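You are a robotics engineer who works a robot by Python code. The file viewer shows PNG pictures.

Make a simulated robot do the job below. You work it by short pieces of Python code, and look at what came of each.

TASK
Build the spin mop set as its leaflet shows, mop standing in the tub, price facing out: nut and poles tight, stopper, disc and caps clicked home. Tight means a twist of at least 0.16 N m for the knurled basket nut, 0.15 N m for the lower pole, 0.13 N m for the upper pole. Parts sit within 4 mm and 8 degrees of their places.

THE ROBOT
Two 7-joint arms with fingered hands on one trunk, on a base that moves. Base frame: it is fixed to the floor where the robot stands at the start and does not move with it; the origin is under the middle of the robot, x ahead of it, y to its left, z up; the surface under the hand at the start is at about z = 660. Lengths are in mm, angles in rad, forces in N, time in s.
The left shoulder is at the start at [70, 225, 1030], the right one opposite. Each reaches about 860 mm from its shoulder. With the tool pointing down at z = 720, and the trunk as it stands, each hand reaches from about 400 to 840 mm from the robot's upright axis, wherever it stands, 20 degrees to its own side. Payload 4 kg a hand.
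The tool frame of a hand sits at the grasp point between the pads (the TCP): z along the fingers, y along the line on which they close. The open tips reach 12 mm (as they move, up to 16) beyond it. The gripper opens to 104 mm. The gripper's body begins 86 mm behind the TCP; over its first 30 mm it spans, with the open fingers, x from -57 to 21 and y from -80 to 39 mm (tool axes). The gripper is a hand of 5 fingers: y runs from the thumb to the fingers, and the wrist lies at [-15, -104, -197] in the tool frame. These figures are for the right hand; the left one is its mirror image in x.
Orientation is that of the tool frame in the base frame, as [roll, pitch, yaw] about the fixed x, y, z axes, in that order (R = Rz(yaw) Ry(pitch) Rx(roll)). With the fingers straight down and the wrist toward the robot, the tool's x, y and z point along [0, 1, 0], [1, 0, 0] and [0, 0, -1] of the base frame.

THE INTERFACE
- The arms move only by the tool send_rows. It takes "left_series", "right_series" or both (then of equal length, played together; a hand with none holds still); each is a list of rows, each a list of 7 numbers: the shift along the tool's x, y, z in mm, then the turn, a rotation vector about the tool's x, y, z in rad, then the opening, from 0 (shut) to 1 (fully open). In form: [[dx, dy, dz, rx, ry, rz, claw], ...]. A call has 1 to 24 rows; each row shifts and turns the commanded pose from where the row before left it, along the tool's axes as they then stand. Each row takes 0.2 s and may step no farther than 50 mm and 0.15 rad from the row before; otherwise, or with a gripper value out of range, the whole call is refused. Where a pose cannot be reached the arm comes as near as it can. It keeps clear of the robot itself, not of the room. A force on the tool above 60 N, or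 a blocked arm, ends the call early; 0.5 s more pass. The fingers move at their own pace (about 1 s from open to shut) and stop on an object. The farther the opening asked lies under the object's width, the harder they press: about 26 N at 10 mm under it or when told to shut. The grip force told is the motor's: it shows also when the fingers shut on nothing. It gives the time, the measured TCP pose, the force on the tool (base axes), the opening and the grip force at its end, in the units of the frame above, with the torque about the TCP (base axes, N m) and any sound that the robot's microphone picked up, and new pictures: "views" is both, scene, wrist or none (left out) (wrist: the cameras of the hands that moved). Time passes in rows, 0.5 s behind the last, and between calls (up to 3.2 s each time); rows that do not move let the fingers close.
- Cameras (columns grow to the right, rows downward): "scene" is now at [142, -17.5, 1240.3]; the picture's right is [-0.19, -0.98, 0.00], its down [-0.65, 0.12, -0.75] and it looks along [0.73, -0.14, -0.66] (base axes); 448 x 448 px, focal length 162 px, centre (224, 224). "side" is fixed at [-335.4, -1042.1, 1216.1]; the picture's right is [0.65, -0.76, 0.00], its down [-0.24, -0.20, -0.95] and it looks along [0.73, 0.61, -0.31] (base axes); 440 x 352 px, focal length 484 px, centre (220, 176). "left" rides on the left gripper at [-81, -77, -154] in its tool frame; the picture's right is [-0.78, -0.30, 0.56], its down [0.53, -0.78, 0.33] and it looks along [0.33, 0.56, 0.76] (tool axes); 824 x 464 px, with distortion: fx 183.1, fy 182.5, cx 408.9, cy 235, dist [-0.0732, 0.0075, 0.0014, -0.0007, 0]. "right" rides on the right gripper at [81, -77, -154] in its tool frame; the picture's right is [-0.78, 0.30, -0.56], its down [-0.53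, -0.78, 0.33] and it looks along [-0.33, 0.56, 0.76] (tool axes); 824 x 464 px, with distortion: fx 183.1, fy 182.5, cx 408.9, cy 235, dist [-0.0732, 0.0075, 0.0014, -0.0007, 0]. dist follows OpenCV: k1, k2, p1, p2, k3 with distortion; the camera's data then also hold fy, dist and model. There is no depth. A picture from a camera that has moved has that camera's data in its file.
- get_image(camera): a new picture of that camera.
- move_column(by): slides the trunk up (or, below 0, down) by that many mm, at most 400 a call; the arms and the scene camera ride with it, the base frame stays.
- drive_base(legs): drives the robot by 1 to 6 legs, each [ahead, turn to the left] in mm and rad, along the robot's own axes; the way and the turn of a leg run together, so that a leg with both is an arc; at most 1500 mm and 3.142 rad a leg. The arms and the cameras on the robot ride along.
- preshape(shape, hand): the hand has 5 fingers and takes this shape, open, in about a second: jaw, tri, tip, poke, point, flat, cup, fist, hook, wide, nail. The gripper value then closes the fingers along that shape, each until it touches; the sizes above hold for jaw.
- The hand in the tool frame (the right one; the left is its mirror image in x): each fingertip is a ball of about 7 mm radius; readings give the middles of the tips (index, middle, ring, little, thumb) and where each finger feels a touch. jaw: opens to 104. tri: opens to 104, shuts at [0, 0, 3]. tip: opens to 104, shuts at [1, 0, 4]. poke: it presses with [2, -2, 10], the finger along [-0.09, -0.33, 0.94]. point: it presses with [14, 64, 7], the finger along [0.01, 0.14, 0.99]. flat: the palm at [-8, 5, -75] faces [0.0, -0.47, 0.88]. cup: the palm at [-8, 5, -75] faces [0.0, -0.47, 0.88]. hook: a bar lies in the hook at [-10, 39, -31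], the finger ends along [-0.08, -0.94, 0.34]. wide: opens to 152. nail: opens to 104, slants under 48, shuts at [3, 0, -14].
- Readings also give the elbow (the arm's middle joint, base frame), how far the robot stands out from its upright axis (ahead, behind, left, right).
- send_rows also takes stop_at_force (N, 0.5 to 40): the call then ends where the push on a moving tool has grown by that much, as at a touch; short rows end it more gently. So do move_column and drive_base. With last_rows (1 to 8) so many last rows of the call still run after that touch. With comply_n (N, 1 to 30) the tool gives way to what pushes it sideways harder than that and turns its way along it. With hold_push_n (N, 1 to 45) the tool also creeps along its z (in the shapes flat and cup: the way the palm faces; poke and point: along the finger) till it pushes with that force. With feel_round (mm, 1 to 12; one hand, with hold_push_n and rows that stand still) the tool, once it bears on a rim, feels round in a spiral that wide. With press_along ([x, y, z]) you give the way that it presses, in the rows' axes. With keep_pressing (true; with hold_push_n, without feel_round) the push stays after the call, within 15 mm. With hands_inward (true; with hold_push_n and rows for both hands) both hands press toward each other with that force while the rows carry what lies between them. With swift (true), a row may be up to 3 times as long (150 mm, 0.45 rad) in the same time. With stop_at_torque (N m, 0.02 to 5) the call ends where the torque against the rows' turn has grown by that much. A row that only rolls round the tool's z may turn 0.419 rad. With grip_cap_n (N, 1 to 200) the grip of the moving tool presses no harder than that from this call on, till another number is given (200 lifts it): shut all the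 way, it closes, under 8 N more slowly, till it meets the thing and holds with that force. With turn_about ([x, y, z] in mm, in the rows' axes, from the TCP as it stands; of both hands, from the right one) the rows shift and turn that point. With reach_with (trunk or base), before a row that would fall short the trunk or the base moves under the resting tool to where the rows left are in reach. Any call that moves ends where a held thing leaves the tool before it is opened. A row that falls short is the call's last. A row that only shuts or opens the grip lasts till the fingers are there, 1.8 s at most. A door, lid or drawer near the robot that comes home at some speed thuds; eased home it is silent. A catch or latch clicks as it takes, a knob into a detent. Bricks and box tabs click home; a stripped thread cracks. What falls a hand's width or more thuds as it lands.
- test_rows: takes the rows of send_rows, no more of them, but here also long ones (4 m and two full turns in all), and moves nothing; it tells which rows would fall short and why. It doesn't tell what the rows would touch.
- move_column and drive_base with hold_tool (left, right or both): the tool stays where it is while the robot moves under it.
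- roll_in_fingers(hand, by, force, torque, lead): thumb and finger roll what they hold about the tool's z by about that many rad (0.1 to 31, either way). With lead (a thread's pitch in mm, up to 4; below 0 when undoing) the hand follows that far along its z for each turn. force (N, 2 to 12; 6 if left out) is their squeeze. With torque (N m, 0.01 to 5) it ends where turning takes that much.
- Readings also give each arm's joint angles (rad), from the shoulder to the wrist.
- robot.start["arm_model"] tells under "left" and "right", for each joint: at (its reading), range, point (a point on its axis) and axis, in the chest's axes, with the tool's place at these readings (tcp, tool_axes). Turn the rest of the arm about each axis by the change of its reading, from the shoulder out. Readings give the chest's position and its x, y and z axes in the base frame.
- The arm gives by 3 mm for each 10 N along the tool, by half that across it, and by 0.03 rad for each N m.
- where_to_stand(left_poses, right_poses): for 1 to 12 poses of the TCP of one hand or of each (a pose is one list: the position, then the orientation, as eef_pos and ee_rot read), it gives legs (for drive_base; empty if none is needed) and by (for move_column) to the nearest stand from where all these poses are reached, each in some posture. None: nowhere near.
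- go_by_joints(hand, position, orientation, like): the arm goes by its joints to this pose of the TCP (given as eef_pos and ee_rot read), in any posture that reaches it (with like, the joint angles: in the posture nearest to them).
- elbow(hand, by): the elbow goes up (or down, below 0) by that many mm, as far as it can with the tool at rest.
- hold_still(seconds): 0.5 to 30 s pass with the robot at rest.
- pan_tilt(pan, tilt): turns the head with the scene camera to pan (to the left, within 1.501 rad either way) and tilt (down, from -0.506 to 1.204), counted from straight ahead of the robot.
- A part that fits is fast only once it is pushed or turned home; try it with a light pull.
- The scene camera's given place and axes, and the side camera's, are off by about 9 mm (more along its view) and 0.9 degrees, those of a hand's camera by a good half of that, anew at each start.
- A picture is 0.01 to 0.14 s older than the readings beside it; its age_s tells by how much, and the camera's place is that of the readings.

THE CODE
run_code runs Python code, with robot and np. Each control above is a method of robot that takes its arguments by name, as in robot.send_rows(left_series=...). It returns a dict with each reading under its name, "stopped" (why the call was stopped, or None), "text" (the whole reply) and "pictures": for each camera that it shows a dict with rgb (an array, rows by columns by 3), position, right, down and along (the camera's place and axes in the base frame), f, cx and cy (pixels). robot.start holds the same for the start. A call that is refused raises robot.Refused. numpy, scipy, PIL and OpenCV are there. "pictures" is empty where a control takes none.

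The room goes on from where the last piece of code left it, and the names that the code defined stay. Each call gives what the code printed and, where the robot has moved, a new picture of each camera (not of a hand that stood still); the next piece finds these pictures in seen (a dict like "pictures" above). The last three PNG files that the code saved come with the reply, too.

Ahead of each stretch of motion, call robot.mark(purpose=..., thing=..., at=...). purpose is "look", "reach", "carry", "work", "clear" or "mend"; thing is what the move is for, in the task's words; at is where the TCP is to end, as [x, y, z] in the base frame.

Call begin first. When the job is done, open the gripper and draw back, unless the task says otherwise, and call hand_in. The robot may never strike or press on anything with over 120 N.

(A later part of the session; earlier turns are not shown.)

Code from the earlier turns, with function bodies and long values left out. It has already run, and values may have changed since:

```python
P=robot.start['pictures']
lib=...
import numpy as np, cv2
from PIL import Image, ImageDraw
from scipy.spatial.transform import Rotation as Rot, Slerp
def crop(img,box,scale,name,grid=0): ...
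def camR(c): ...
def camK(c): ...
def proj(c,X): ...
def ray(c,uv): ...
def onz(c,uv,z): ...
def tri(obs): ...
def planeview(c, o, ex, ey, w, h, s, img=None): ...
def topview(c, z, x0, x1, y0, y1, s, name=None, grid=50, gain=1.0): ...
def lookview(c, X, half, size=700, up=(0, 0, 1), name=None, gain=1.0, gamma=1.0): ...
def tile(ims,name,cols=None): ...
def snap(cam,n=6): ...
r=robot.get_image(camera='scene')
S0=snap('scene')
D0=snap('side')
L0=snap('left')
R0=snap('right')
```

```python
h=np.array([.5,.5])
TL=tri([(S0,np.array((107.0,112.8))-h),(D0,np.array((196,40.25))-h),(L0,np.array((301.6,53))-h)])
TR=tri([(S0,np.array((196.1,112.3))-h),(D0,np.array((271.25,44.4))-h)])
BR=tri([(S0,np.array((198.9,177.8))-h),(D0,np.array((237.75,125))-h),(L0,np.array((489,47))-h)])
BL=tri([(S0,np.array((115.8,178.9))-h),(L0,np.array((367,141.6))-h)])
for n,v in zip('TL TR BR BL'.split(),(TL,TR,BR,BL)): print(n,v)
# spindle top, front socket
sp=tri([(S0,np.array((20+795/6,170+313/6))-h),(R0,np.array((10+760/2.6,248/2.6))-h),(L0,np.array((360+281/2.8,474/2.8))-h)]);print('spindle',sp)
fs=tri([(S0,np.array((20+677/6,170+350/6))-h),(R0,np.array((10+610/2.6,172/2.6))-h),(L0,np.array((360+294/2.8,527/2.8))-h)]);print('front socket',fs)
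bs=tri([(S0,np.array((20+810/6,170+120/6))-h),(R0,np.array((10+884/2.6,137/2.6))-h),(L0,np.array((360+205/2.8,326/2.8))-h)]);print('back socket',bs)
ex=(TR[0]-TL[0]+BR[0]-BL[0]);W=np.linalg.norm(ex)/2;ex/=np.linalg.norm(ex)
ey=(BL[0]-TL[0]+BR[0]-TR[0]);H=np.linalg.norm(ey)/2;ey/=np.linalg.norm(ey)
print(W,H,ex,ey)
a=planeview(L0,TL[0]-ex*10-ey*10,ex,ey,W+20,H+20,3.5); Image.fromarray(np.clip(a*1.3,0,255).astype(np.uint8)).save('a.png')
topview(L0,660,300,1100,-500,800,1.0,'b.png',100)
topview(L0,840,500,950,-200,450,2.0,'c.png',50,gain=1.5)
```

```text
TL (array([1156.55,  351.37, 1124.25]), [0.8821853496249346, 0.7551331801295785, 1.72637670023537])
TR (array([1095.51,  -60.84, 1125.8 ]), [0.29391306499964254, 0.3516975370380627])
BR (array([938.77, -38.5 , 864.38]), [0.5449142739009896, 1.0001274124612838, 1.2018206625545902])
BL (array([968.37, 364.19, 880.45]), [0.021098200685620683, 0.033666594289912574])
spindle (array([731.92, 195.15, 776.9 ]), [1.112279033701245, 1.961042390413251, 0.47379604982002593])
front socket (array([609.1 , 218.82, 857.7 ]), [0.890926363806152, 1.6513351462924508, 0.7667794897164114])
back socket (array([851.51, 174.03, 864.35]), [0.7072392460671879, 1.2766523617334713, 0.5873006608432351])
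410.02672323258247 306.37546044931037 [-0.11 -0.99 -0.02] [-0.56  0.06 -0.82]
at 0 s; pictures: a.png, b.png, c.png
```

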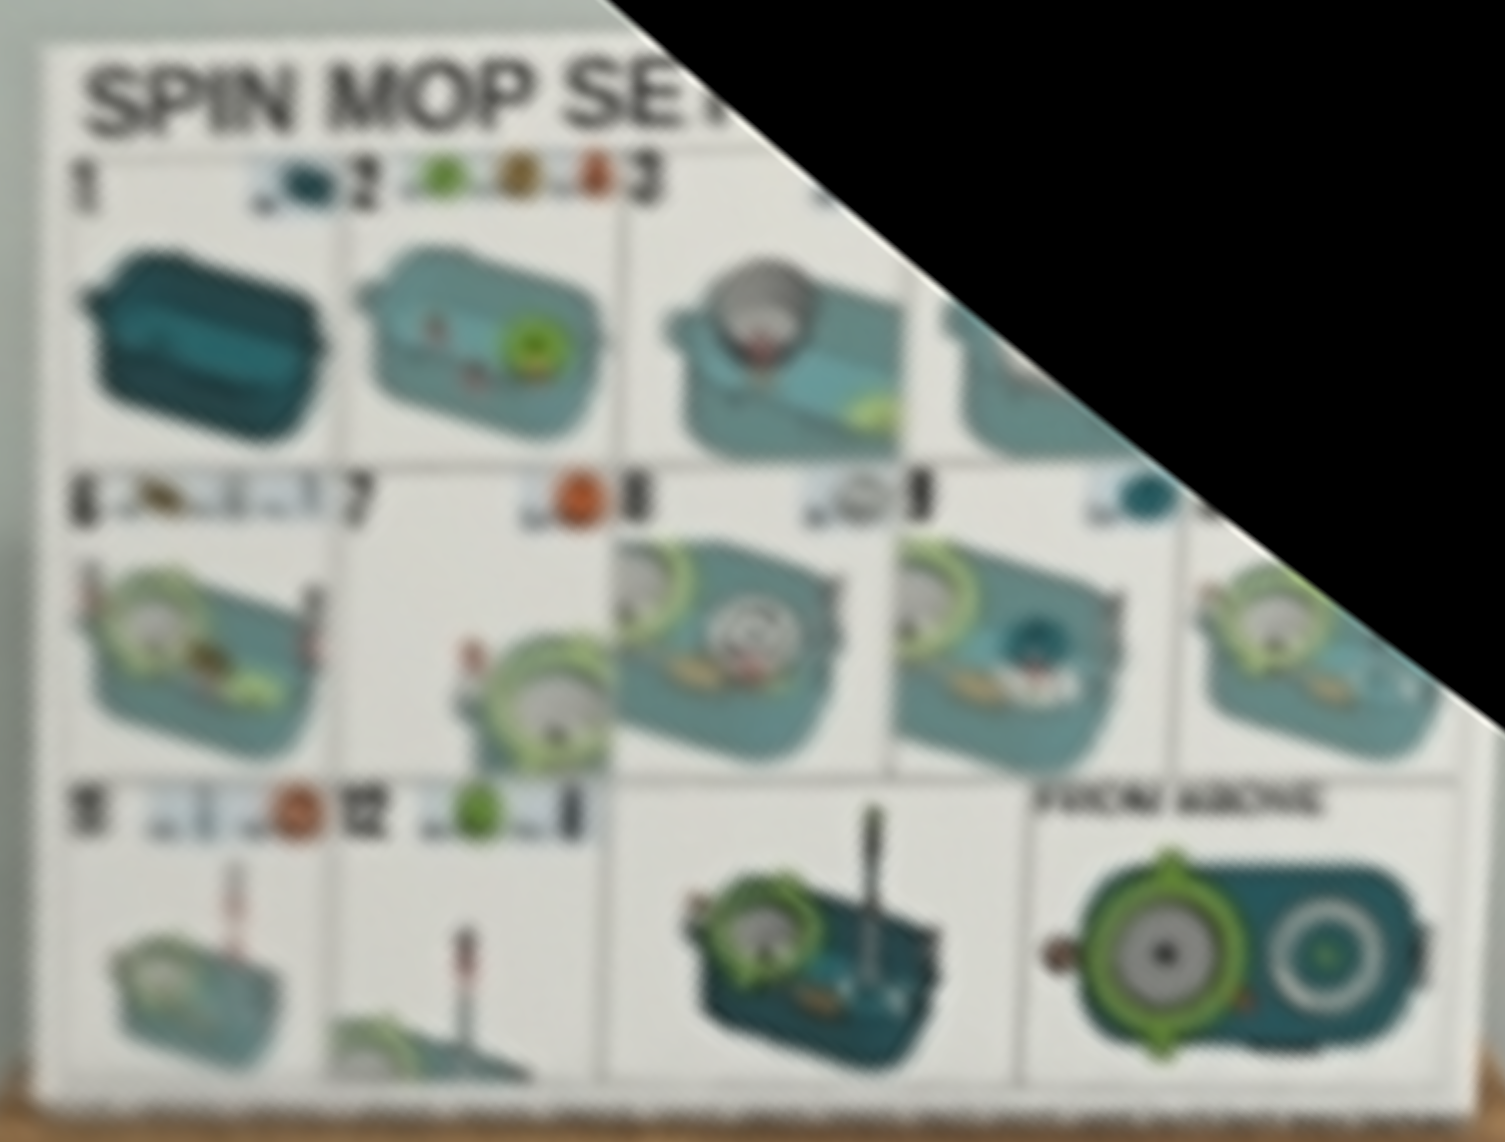

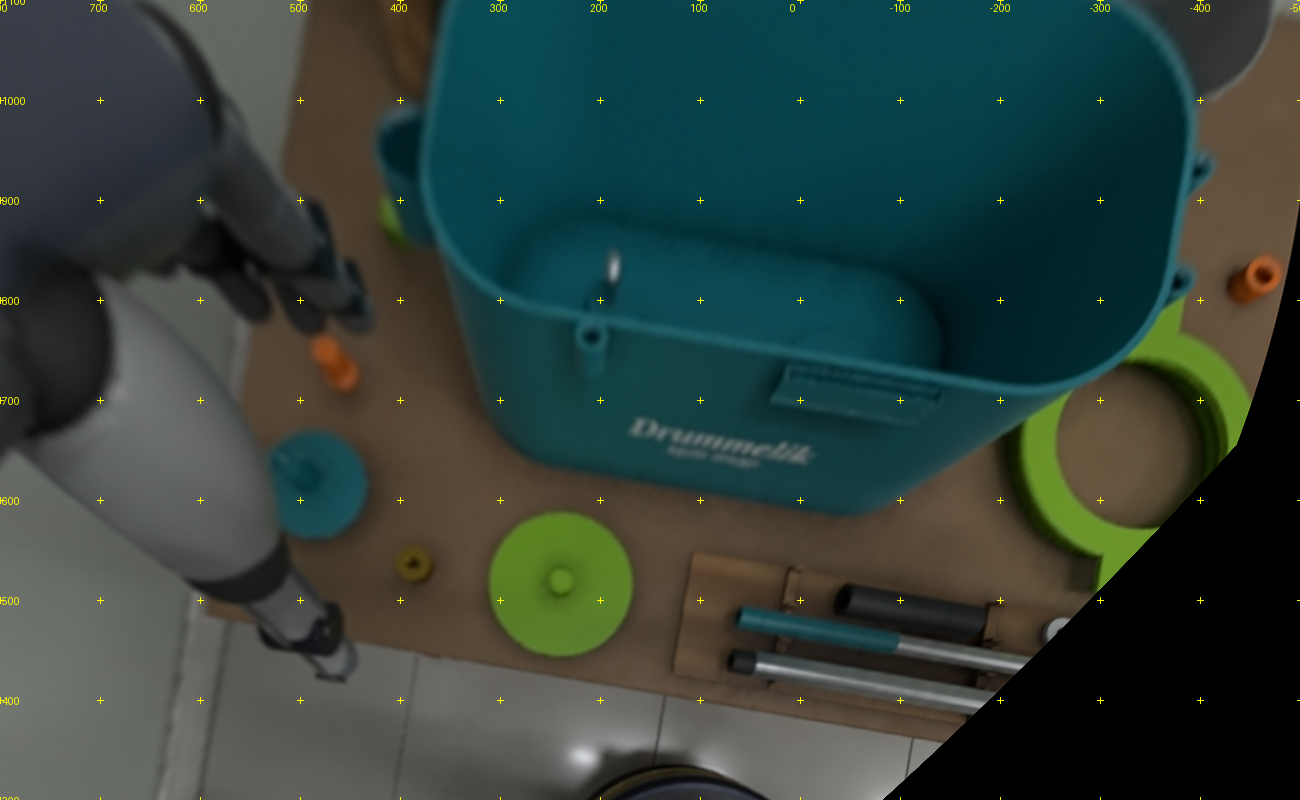

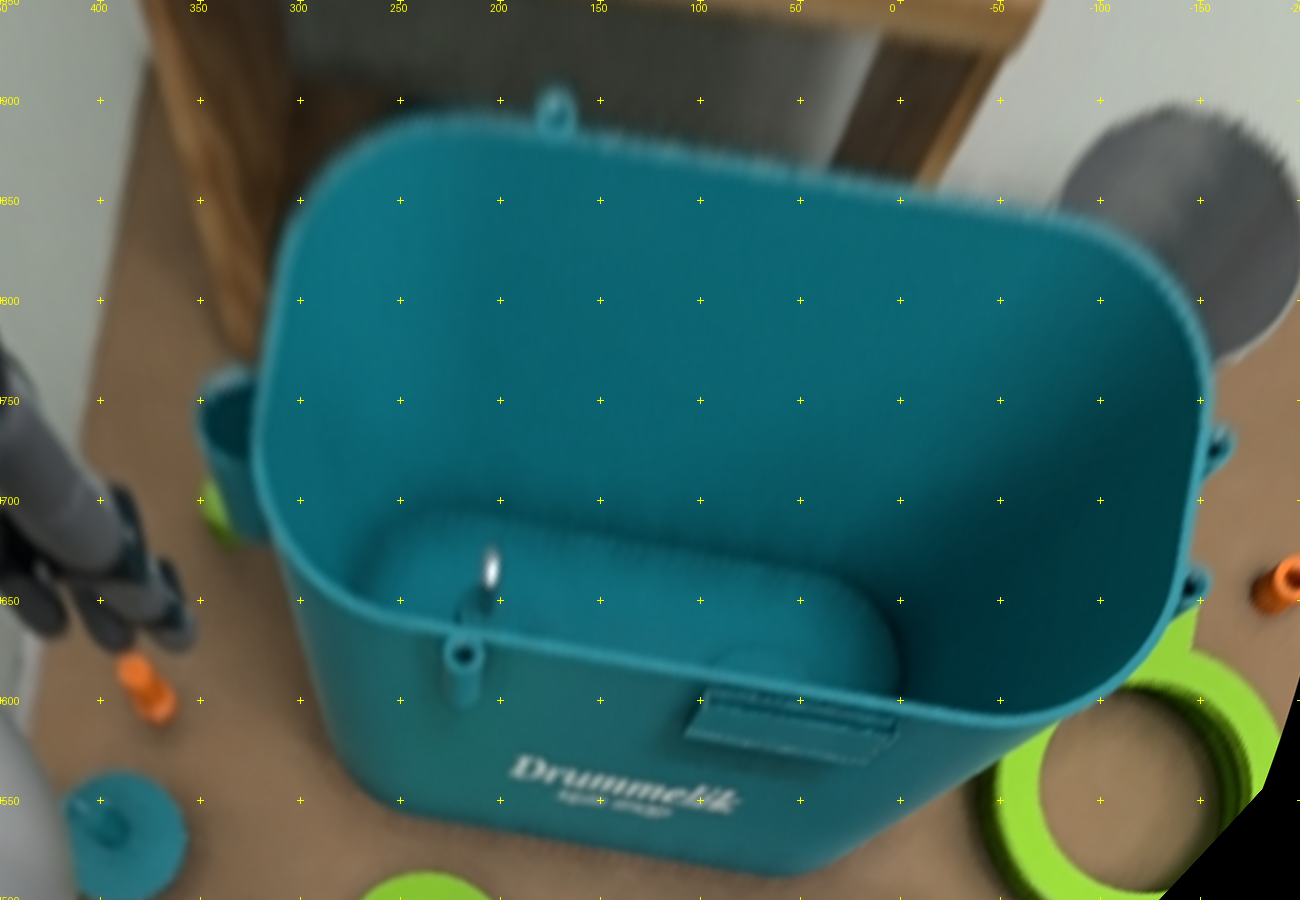

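```python
lib2 = r'''
ST={'last':robot.start}
LOG=[]
def upd(r):
    if 'left_eef_pos' in r: ST['last']=r; LOG.append({k:v for k,v in r.items() if k!='pictures'})
    return r
def pose(hand):
    r=ST['last']; return np.array(r[hand+'_eef_pos'],float), Rot.from_euler('xyz',r[hand+'_ee_rot']).as_matrix()
def Rz(d): return Rot.from_euler('z',d,degrees=True).as_matrix()
def Rx(d): return Rot.from_euler('x',d,degrees=True).as_matrix()
def Ry(d): return Rot.from_euler('y',d,degrees=True).as_matrix()
def Rax(ax,d): ax=np.array(ax,float); return Rot.from_rotvec(ax/np.linalg.norm(ax)*np.radians(d)).as_matrix()
RD=np.array([[0,1,0],[1,0,0],[0,0,-1.]]).T
def down(yaw=0,pitch=0,roll=0):
    # yaw: heading of tool y (deg, from +x to +y); pitch>0: fingers lean toward tool +y ; roll about tool y
    return Rz(yaw)@RD@Rx(-pitch)@Ry(roll)
def eul(R): return Rot.from_matrix(R).as_euler('xyz').tolist()
def ang(Ra,Rb): return np.linalg.norm(Rot.from_matrix(Ra.T@Rb).as_rotvec())
def U(v): v=np.array(v,float); return v/np.linalg.norm(v)
def A(*v): return np.array(v,float)
AM=robot.start['arm_model']
def fk(hand,q,chest=None,full=False):
    m=AM[hand]; R=np.eye(3); t=np.zeros(3); pts=[]; axs=[]
    for i in range(7):
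        p=np.array(m['point'][i]); a=U(m['axis'][i])
        pts.append(R@p+t); axs.append(R@a)
        Ri=Rot.from_rotvec(a*(q[i]-m['at'][i])).as_matrix()
        t=R@(p-Ri@p)+t; R=R@Ri
    p=R@np.array(m['tcp'])+t; Rt=R@np.array(m['tool_axes']).T
    if chest is None: chest=getchest()
    c,C=chest
    if full: return c+C@p, C@Rt, np.array(pts)@C.T+c, np.array(axs)@C.T
    return c+C@p, C@Rt
def getchest():
    r=ST['last']; return np.array(r['chest position'],float), np.array(r['chest axes'],float).T
def mkchest(x,y,hd,z): return A(x,y,z),Rz(hd)
def joints(hand): return np.array(ST['last'][hand+'_joint angles'],float)
def ik(hand,p,R,q0,chest=None,iters=60,margin=0.03):
    lo,hi=np.array(AM[hand]['range']).T; lo=lo+margin; hi=hi-margin; q=np.clip(np.array(q0,float),lo,hi)
    for it in range(iters):
        pp,RR,pts,axs=fk(hand,q,chest,True)
        e=np.r_[p-pp,200*Rot.from_matrix(R@RR.T).as_rotvec()]
        if np.linalg.norm(e)<0.2: break
        J=np.r_[np.cross(axs,pp-pts).T,200*axs.T]; w=np.ones(7)
        for k in range(3):
            Jw=J*w; dq=w*(Jw.T@np.linalg.solve(Jw@Jw.T+100*np.eye(6),e))
            bad=((q<=lo+1e-6)&(dq<0))|((q>=hi-1e-6)&(dq>0))
            if not bad.any(): break
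            w[bad]=0
        s=np.abs(dq).max()
        if s>0.3: dq*=0.3/s
        q=np.clip(q+dq,lo,hi)
    return q,float(np.linalg.norm(e))
def path(p0,R0,g0,wps,step=40,astep=0.13,blend=40,ease=True,n=None):
    # wps: list of (p,R or None,g or None); gives poses on a rounded path, eased at both ends
    P=[np.array(p0,float)];Rs=[R0];G=[g0]
    for w in wps:
        P.append(np.array(w[0],float) if w[0] is not None else P[-1]); Rs.append(w[1] if len(w)>1 and w[1] is not None else None); G.append(w[2] if len(w)>2 and w[2] is not None else G[-1])
        if Rs[-1] is None: Rs[-1]=Rs[-2]
    dp=[P[0]];dR=[Rs[0]];dg=[G[0]];K=60
    def at(i,s): return P[i]+(P[i+1]-P[i])*s, Rs[i]@Rot.from_rotvec(Rot.from_matrix(Rs[i].T@Rs[i+1]).as_rotvec()*s).as_matrix(), G[i]+(G[i+1]-G[i])*s
    L=[max(np.linalg.norm(P[i+1]-P[i]),1e-6) for i in range(len(P)-1)]
    for i in range(len(P)-1):
        s0=0 if i==0 else min(0.45,blend/L[i]); s1=1 if i==len(P)-2 else 1-min(0.45,blend/L[i])
        for s in np.linspace(s0,s1,K)[1:]:
            a=at(i,s); dp.append(a[0]);dR.append(a[1]);dg.append(a[2])
        if i<len(P)-2:
            sb=min(0.45,blend/L[i+1])
            for u in np.linspace(0,1,20)[1:]:
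                a=at(i,s1+(1-s1)*u); b=at(i+1,sb*u)
                dp.append(a[0]*(1-u)+b[0]*u); dR.append(a[1]@Rot.from_rotvec(Rot.from_matrix(a[1].T@b[1]).as_rotvec()*u).as_matrix()); dg.append(a[2]*(1-u)+b[2]*u)
    c=np.r_[0,np.cumsum([max(np.linalg.norm(dp[i+1]-dp[i])/step,ang(dR[i],dR[i+1])/astep,1e-9) for i in range(len(dp)-1)])]
    T=c[-1]
    if n is None: n=max(1,int(np.ceil(T+(1 if ease and T>1.5 else 0)-1e-6)))
    w=np.ones(n)
    if ease and n>=3: w[0]=w[-1]=0.5
    out=[]
    for t in np.cumsum(w)/w.sum()*T:
        i=min(max(np.searchsorted(c,t)-1,0),len(dp)-2); u=min(1,(t-c[i])/(c[i+1]-c[i]))
        out.append((dp[i]*(1-u)+dp[i+1]*u, dR[i]@Rot.from_rotvec(Rot.from_matrix(dR[i].T@dR[i+1]).as_rotvec()*u).as_matrix(), dg[i]*(1-u)+dg[i+1]*u))
    return out
def torows(p,R,poses):
    rows=[]
    for q,Q,g in poses:
        rows.append([float(x) for x in np.r_[R.T@(q-p),Rot.from_matrix(R.T@Q).as_rotvec(),min(1,max(0,g))]]); p,R=q,Q
    return rows
GR={'left':1.0,'right':1.0}
def brief(r,hands=('left','right')):
    if r.get('stopped'): print('STOPPED:',r['stopped'])
    known=('time_s','left_','right_','trunk travel','robot x','stands out','chest ','head pan')
    for l in r['text'].split('\n'):
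        if not l.startswith(known): print('  |',l)
    for h in hands:
        if h+'_eef_pos' not in r: continue
        R=Rot.from_euler('xyz',r[h+'_ee_rot']).as_matrix()
        print(h,'p',r[h+'_eef_pos'],'z',np.round(R[:,2],3).tolist(),'yaw %.1f'%np.degrees(np.arctan2(R[1,1],R[0,1])),'F',r[h+'_contact_force'],'T',r[h+'_wrist_torque'],'gap',r[h+'_finger_gap'],'gf',r[h+'_grasp_force'])
        print('    q',r[h+'_joint angles'],'elbow',r[h+'_elbow'],'t',r['time_s'],'chest',r['chest position'])
        for k in r:
            if k.startswith(h+'_') and k[len(h)+1:] not in ('eef_pos','ee_rot','contact_force','wrist_torque','finger_gap','grasp_force','shape','fingertips','joint angles','elbow'): print('   ',k,r[k])
def plan(hand,wps,**kw):
    p,R=pose(hand); return path(p,R,GR[hand],wps,**kw)
def test(hand,poses):
    p,R=pose(hand); k=int(np.ceil(len(poses)/24)); ps=poses[k-1::k]
    if (len(poses))%k: ps=ps[:23]+[poses[-1]]
    r=robot.test_rows(**{hand+'_series':torows(p,R,ps)}); return r['text']
def run(hand,poses,quiet=False,**kw):
    p,R=pose(hand); rows=torows(p,R,poses); r=None
    nch=int(np.ceil(len(rows)/24)); sz=int(np.ceil(len(rows)/nch))
    for i in range(0,len(rows),sz):
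        r=upd(robot.send_rows(**{hand+'_series':rows[i:i+sz]},**kw)); GR[hand]=rows[i:i+sz][-1][6]
        if r['stopped']: break
    if not quiet: brief(r,(hand,))
    return r
def go(hand,wps,step=40,astep=0.13,blend=40,ease=True,n=None,hold=0,check=True,quiet=False,**kw):
    ps=plan(hand,wps,step=step,astep=astep,blend=blend,ease=ease,n=n); ps+= [ps[-1]]*hold
    return run(hand,ps,quiet=quiet,**kw)
def grip(hand,g,n=1,quiet=False,**kw):
    r=upd(robot.send_rows(**{hand+'_series':[[0,0,0,0,0,0,g]]*n},**kw)); GR[hand]=g
    if not quiet: brief(r,(hand,))
    return r
def mark(purpose,thing,at): robot.mark(purpose=purpose,thing=thing,at=[float(x) for x in at])
CAMT={}
for hnd in ('left','right'):
    p,R=np.array(robot.start[hnd+'_eef_pos']),Rot.from_euler('xyz',robot.start[hnd+'_ee_rot']).as_matrix(); c=robot.start['pictures'][hnd]
    CAMT[hnd]=(R.T@(np.array(c['position'])-p),R.T@camR(c))
def handcam(hand,p,R):
    c=dict(robot.start['pictures'][hand]); t,M=CAMT[hand]; M=R@M
    c.update(position=p+R@t,right=M[:,0],down=M[:,1],along=M[:,2]); return c
'''
open('lib2.py','w').write(lib2); exec(lib2)
print(CAMT)
for hnd in ('left','right'): print(fk(hnd,joints(hnd),full=True))
print(robot.test_rows(left_series=[[0,300,-100,0,0,0,1]]))
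tile([crop(S0['rgb'],(0,150,110,280),6,None),crop(D0['rgb'],(0,0,220,170),4,None)],'a.png')
```

```text
{'left': (array([ -82.44,  -78.11, -154.37]), array([[-0.78,  0.54,  0.33],
       [-0.3 , -0.78,  0.56],
       [ 0.56,  0.33,  0.76]])), 'right': (array([  79.92,  -75.14, -154.62]), array([[-0.78, -0.53, -0.33],
       [ 0.3 , -0.78,  0.55],
       [-0.56,  0.33,  0.76]]))}
(array([471.38, 316.4 , 978.73]), array([[ 0.,  1.,  0.],
       [ 1., -0., -0.],
       [-0.,  0., -1.]]), array([[  70.2 ,  156.1 , 1029.97],
       [  70.2 ,  226.1 , 1029.96],
       [ 119.93,  305.09,  996.78],
       [ 249.58,  486.47,  933.34],
       [ 297.75,  445.03, 1012.09],
       [ 366.57,  331.36, 1175.76],
       [ 399.74,  331.44, 1131.91]]), array([[-0.  , -1.  ,  0.  ],
       [ 0.56, -0.  ,  0.83],
       [-0.5 , -0.8 ,  0.34],
       [ 0.52, -0.59, -0.62],
       [-0.33,  0.54, -0.78],
       [-0.47, -0.8 , -0.36],
       [-0.6 ,  0.  ,  0.8 ]]))
(array([ 428.58, -104.91,  937.81]), array([[ 0.,  1., -0.],
       [ 1., -0.,  0.],
       [ 0., -0., -1.]]), array([[  70.2 , -153.9 , 1030.  ],
       [  70.2 , -223.9 , 1030.01],
       [ 150.76, -280.25, 1018.05],
       [ 349.58, -398.06,  999.59],
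       [ 354.72, -308.28, 1046.01],
       [ 324.21, -119.67, 1135.19],
       [ 357.27, -119.74, 1091.26]]), array([[-0.  , -1.  ,  0.  ],
       [-0.15,  0.  , -0.99],
       [ 0.81, -0.57, -0.12],
       [-0.18, -0.44,  0.88],
       [-0.14,  0.89,  0.42],
       [ 0.79, -0.15,  0.59],
       [ 0.6 , -0.  , -0.8 ]]))
{'stopped': None, 'text': 'left hand would fall short: row 1 (row 1: the arm is stretched; short by 14.0 mm and 0.0 rad; the last pose is in reach with the trunk moved by 50.0 mm; with reach_with the robot looks for a place from which the rows are in reach)\nleft fingertips at the last pose, as now bent (base frame): [[829.0, 309.0, 1075.0], [830.0, 326.0, 1074.0], [831.0, 343.0, 1078.0], [828.0, 358.0, 1097.0], [712.0, 315.0, 1076.0]]', 'left hand would fall short': 'row 1 (row 1: the arm is stretched; short by 14.0 mm and 0.0 rad; the last pose is in reach with the trunk moved by 50.0 mm; with reach_with the robot looks for a place from which the rows are in reach)', 'left fingertips at the last pose, as now bent (base frame)': [[829.0, 309.0, 1075.0], [830.0, 326.0, 1074.0], [831.0, 343.0, 1078.0], [828.0, 358.0, 1097.0], [712.0, 315.0, 1076.0]], 'pictures': {}}
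at 0 s; pictures: scene, side, a.png
```

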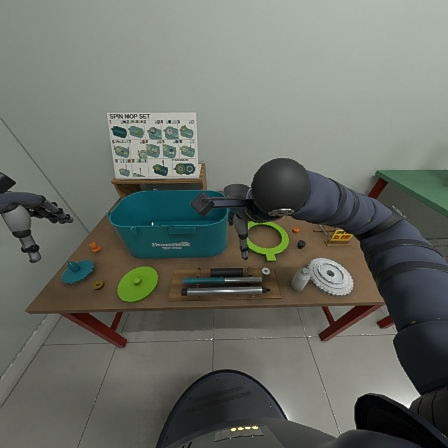

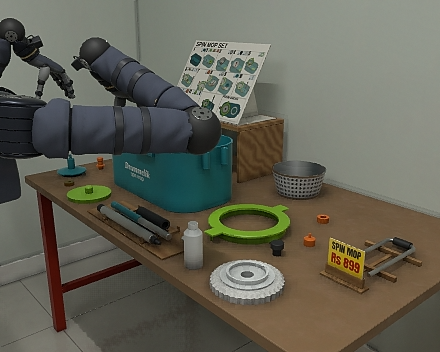

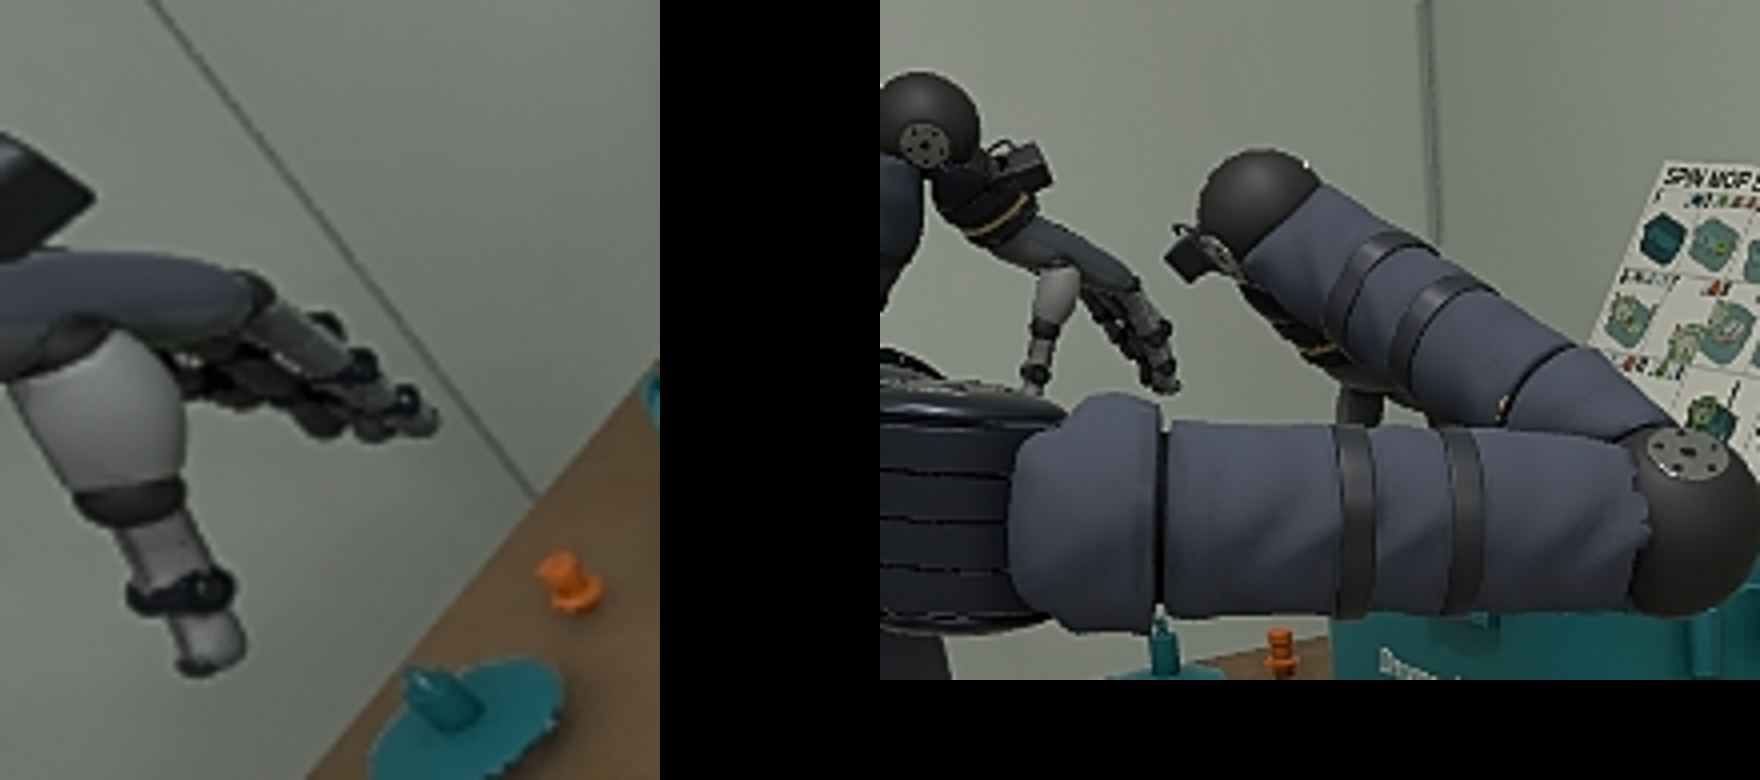

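```python
lib3=r'''
def swivel_sols(hand,p,R,chest,nsw=24):
    # sample postures by seeds
    out=[]; rng=np.random.default_rng(0); lo,hi=np.array(AM[hand]['range']).T
    for k in range(nsw):
        q0=np.array([rng.uniform(0,2),rng.uniform(0,1.5),rng.uniform(-1.8,0.8),rng.uniform(0.7,2.2),rng.uniform(-0.5,2.2),rng.uniform(-2,-0.3),rng.uniform(-2,2.5)])
        q,e=ik(hand,p,R,q0,chest,iters=40)
        if e<1: out.append(q)
    return out
def margin(hand,q):
    lo,hi=np.array(AM[hand]['range']).T; m=np.minimum(q-lo,hi-q); m[3]=min(q[3]-0.35,hi[3]-q[3]); return m.min()
def best(hand,p,R,chest,n=8):
    s=swivel_sols(hand,p,R,chest,n)
    if not s: return None,-1
    q=max(s,key=lambda q:margin(hand,q)); return q,margin(hand,q)
'''
open('lib3.py','w').write(lib3); exec(lib3)
import time; t=time.time()
keys=[('left',A(517,240,690),down(-60)),('left',A(697,-20,695),down(-90)),('left',A(697,-20,920),down(-90)),('left',A(535,388,668),down(0)),('left',A(731,196,770),down(0,-15)),('left',A(720,455,700),down(0)),('left',A(660,100,700),down(-90)),
 ('right',A(930,-250,730),down(0,10)),('right',A(670,200,830),down(0)),('right',A(731,196,800),down(0,-15)),('right',A(470,-245,670),down(0)),('right',A(560,-455,690),down(0)),('right',A(400,-490,690),down(-30))]
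for adv in (80,130,180):
  for hz in (1030,1130,1230):
    ch=mkchest(adv,0,0,hz)
    print(adv,hz,[round(best(h_,p,R,ch,5)[1],2) for h_,p,R in keys])
print(time.time()-t)
print(tri([(S0,(226,370)),(R0,(255,327))]))
```

```text
80 1030 [np.float64(0.5), np.float64(0.53), np.float64(0.61), np.float64(0.48), np.float64(0.68), np.float64(0.82), np.float64(0.9), -1, np.float64(0.07), -1, np.float64(0.12), np.float64(0.62), np.float64(0.24)]
80 1130 [np.float64(0.69), np.float64(0.21), np.float64(0.64), np.float64(0.69), np.float64(0.85), np.float64(0.69), np.float64(0.69), -1, np.float64(0.06), -1, np.float64(0.37), np.float64(0.85), np.float64(0.46)]
80 1230 [np.float64(0.88), -1, np.float64(0.58), np.float64(0.88), np.float64(0.61), np.float64(0.26), np.float64(0.27), -1, -1, -1, np.float64(0.69), np.float64(0.88), np.float64(0.66)]
130 1030 [np.float64(0.33), np.float64(0.73), np.float64(0.75), np.float64(0.34), np.float64(0.58), np.float64(0.78), np.float64(1.0), np.float64(0.43), np.float64(0.11), -1, -1, np.float64(0.52), np.float64(0.17)]
130 1130 [np.float64(0.54), np.float64(0.64), np.float64(0.77), np.float64(0.57), np.float64(0.84), np.float64(0.94), np.float64(0.97), np.float64(0.06), np.float64(0.11), -1, np.float64(0.26), np.float64(0.71), np.float64(0.35)]
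130 1230 [np.float64(0.75), np.float64(0.16), np.float64(0.74), np.float64(0.88), np.float64(0.75), np.float64(0.61), np.float64(0.65), -1, np.float64(0.08), -1, np.float64(0.59), np.float64(0.95), np.float64(0.52)]
180 1030 [np.float64(0.19), np.float64(0.82), np.float64(0.84), np.float64(0.23), np.float64(0.49), np.float64(0.7), np.float64(0.78), np.float64(0.8), np.float64(0.15), np.float64(0.08), -1, np.float64(0.4), np.float64(0.12)]
180 1130 [np.float64(0.41), np.float64(0.75), np.float64(0.86), np.float64(0.46), np.float64(0.75), np.float64(0.93), np.float64(0.96), np.float64(0.59), np.float64(0.13), np.float64(0.05), np.float64(0.18), np.float64(0.6), np.float64(0.34)]
180 1230 [np.float64(0.7), np.float64(0.58), np.float64(0.84), np.float64(0.78), np.float64(0.91), np.float64(0.84), np.float64(0.91), np.float64(0.09), np.float64(0.12), -1, np.float64(0.52), np.float64(0.89), np.float64(0.38)]
9.008796691894531
(array([263.1 , -13.99, 252.23]), [8.04841348277333, 10.61358421641601])
at 0 s; pictures: none, as the robot has not moved
```

```python
d=ray(D0,[(20,200),(14,165)]); o=np.array(D0['position'])
for dd in d:
    for yy in (-100,0,100): print(o+dd*(yy-o[1])/dd[1])
poly=np.array([(0,325),(170,280),(215,262),(250,265),(295,228),(355,192),(415,212),(418,240),(392,250),(415,295),(450,322),(450,345),(400,336),(350,312),(310,365),(305,405),(265,464),(0,464)],np.int32)
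MASK={'left':np.zeros((464,824),np.uint8)}; cv2.fillPoly(MASK['left'],[poly],1); MASK['right']=MASK['left'][:,::-1].copy()
LC=(TL[0]+TR[0]+BL[0]+BR[0])/4; lex=A(-0.156,-0.988,0); ley=U([-0.56,0.089,-0.82]); ln=np.cross(ley,lex); print(LC,ln)
LP=np.array([LC+lex*a+ley*b for a in np.linspace(-195,195,7) for b in np.linspace(-115,140,5)])
TF=np.array([[697,-20,665],[731,196,700],[660,100,665],[770,80,665],[731,196,775]])
def vis(hand,c,X):
    uv=proj(c,X); ok=(uv[:,0]>8)&(uv[:,0]<816)&(uv[:,1]>8)&(uv[:,1]<456)
    pc=(X-c['position'])@camR(c); ok&=(np.hypot(pc[:,0],pc[:,1])<2.9*pc[:,2])
    i=np.clip(uv,0,[823,463]).astype(int); ok&=MASK[hand][i[:,1],i[:,0]]==0
    return ok,uv
HP=np.array([[-6,66,8],[11,66,8],[29,66,5],[42,62,-15],[0,-66,8],[0,74,-30],[50,60,-50],[-81,-77,-154],[15,-104,-197]],float)
rng=np.random.default_rng(1); res=[]
ch=mkchest(158,0,0,1160)
for k in range(25000):
    yaw,pit,rol=rng.uniform(-70,40),rng.uniform(-5,50),rng.uniform(-30,30); R=down(yaw,pit,rol)
    cp=A(rng.uniform(780,930),rng.uniform(60,260),rng.uniform(1020,1200)); p=cp-R@CAMT['left'][0]
    H=HP@R.T+p
    if ((H-LC)@ln).min()<55 or H[:,2].min()<920: continue
    c=handcam('left',p,R); ok,uv=vis('left',c,LP)
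    if not ok.all(): continue
    rs=np.minimum(np.linalg.norm(proj(c,LP+lex)-uv,axis=1),np.linalg.norm(proj(c,LP+ley)-uv,axis=1))
    res.append((0.5*rs.min()+0.5*rs.mean(),vis('left',c,TF)[0].sum(),yaw,pit,rol,p,cp))
res.sort(key=lambda r:-r[0]); print(len(res))
for r_ in res[:10]: print(np.round(r_[:5],2),r_[5],r_[6],best('left',r_[5],down(*r_[2:5]),ch,4)[1])
for r_ in [x for x in res if x[1]>=5][:6]: print(np.round(r_[:5],2),r_[5],r_[6],best('left',r_[5],down(*r_[2:5]),ch,4)[1])
```

```text
[ 122.04 -100.    847.03]
[170.59   0.   807.85]
[219.15 100.   768.68]
[ 119.62 -100.    925.12]
[167.92   0.   894.23]
[216.21 100.   863.35]
[1039.8   154.06  998.72] [-0.81  0.13  0.57]
2
[ 0.51  0.   31.82 29.11 -7.8 ] [ 905.04  225.47 1085.79] [ 811.23   95.78 1191.18] 0.5366352817908424
[ 0.51  0.   27.02 31.44 -3.94] [ 882.09  234.41 1075.78] [ 781.06  102.49 1171.26] 0.532688536782334
at 0 s; pictures: none, as the robot has not moved
```

```python
def score(x,hand='left',ret=False):
    yaw,pit,rol=x[:3]; R=down(yaw,pit,rol); cp=x[3:]; p=cp-R@CAMT[hand][0]
    H=(HP*([1,1,1] if hand=='left' else [-1,1,1]))@R.T+p
    pen=max(0,50-((H-LC)@ln).min())/50+max(0,930-H[:,2].min())/50
    c=handcam(hand,p,R); ok,uv=vis(hand,c,LP)
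    rs=np.minimum(np.linalg.norm(proj(c,LP+lex)-uv,axis=1),np.linalg.norm(proj(c,LP+ley)-uv,axis=1))*ok
    rs=np.minimum(rs,1.3)
    w=p+R@A(15 if hand=='left' else -15,-104,-197); pen+=max(0,np.linalg.norm(w-A(228,225 if hand=='left' else -225,1160))-605)/100
    s=rs.mean()-0.06*(~ok).sum()-pen
    if ret: return s,p,R,ok.sum(),rs.min(),rs.mean(),vis(hand,c,TF)[0]
    return s
from scipy.optimize import differential_evolution
for hand in ('left',):
  for seed in (0,1):
    o=differential_evolution(lambda x:-score(x,hand),[(-50,80),(-10,70),(-40,40),(750,980),(0,320),(980,1250)],seed=seed,maxiter=60,popsize=14,polish=False)
    s=score(o.x,hand,True); print(hand,o.x,s[0],s[1],s[3:],best(hand,s[1],s[2],ch,5))
```

```text
left [ -36.67   20.91   32.18  821.95  238.32 1186.93] 0.7756605218889775 [ 996.08  298.15 1133.77] (np.int64(35), np.float64(0.4941452971923906), np.float64(0.7756605218889775), array([False, False, False, False, False])) (array([ 1.85,  0.55, -1.84,  0.84,  1.62, -0.51, -0.35]), np.float64(0.49125494398040703))
left [  23.91   23.41  -31.59  798.11  294.66 1110.45] 0.768812994420092 [931.4  342.11 981.18] (np.int64(35), np.float64(0.5780230172643761), np.float64(0.768812994420092), array([False, False, False, False, False])) (array([ 1.28,  0.9 , -1.33,  1.27,  0.74, -0.46,  1.27]), np.float64(0.9162879531153482))
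at 0 s; pictures: none, as the robot has not moved
```

```python
mark('reach','tub',[632,316,1108])
r=upd(robot.move_column(by=130)); brief(r)
r=upd(robot.drive_base(legs=[[160,0]])); brief(r); print(r['robot x, y, heading'],r['stands out'])
S1=snap('scene',4); L1=snap('left',4); R1=snap('right',4); D1=snap('side',4)
```

```text
left p [471.4, 315.6, 1108.9] z [-0.001, -0.001, -1.0] yaw 0.0 F [0.5, -0.1, -0.2] T [0.0, -0.01, -0.01] gap 103.8 gf 0.1
    q [0.981, 0.923, -0.232, 2.126, 1.105, -2.009, 0.637] elbow [248.9, 486.4, 1063.2] t 2.2 chest [0.3, -0.4, 1160.2]
right p [429.3, -105.1, 1066.9] z [-0.001, -0.0, -1.0] yaw 0.0 F [-0.2, 0.8, 0.0] T [-0.01, 0.02, 0.01] gap 103.6 gf 0.1
    q [1.426, 0.604, -1.0, 2.316, 1.11, -2.012, 1.419] elbow [349.8, -397.7, 1128.7] t 2.2 chest [0.3, -0.4, 1160.2]
left p [630.6, 314.2, 1109.2] z [-0.001, -0.001, -1.0] yaw -0.1 F [0.1, 0.3, 0.3] T [-0.02, -0.02, 0.0] gap 103.8 gf 0.0
    q [0.983, 0.922, -0.236, 2.124, 1.103, -2.009, 0.637] elbow [414.1, 485.6, 1064.5] t 4.2 chest [160.8, 0.3, 1158.7]
right p [588.3, -107.0, 1068.4] z [0.002, -0.0, -1.0] yaw -0.1 F [0.0, -0.6, 0.2] T [-0.02, -0.05, 0.0] gap 103.8 gf 0.1
    q [1.426, 0.604, -1.0, 2.316, 1.11, -2.012, 1.419] elbow [508.6, -397.8, 1130.5] t 4.2 chest [160.8, 0.3, 1158.7]
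[161.4, -3.0, -0.004] [546.0, 270.0, 566.0, 475.0]
at 4 s; pictures: scene, right, left, side
```

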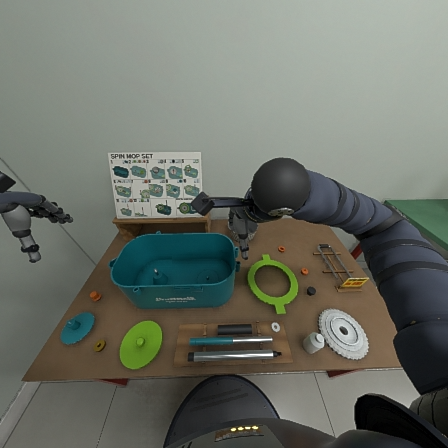

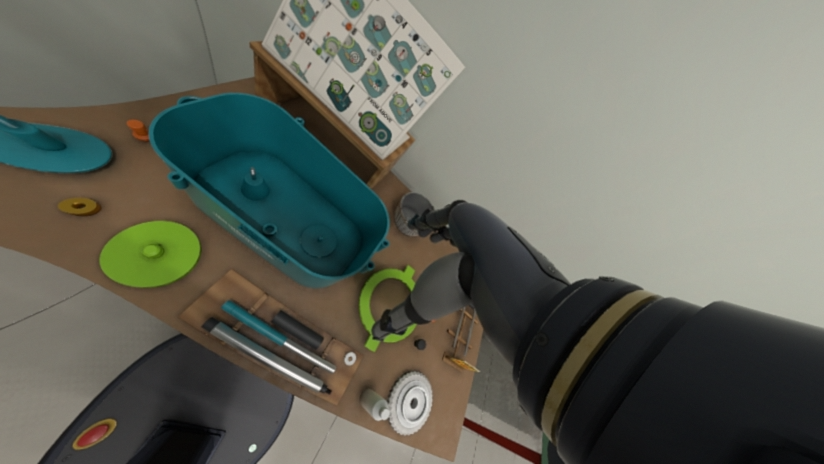

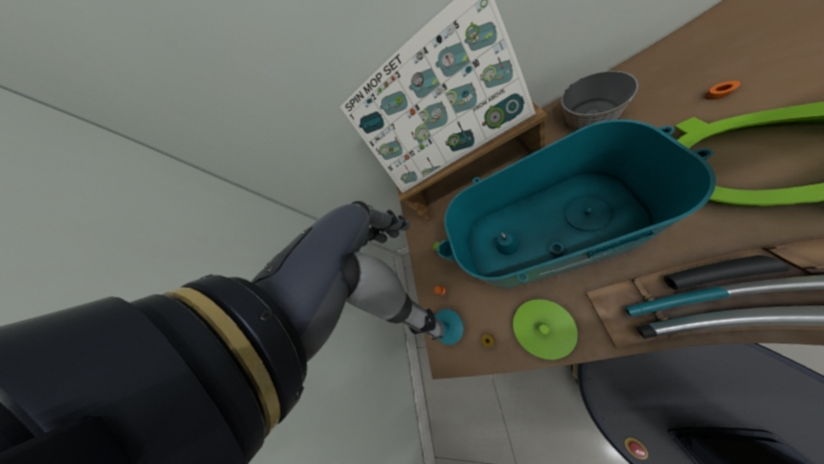

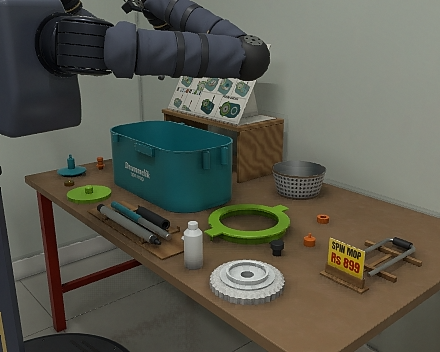

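```python
topview(L1,665,560,900,-200,380,2.4,'a.png',50,gain=2.0)
topview(R1,665,560,900,-200,380,2.4,'b.png',50,gain=2.0)
a=planeview(L1,LC-lex*225-ley*165,lex,ley,450,330,3.4); Image.fromarray(np.clip(a*1.3,0,255).astype(np.uint8)).save('c.png')
```

```text
at 4 s; pictures: a.png, b.png, c.png
```

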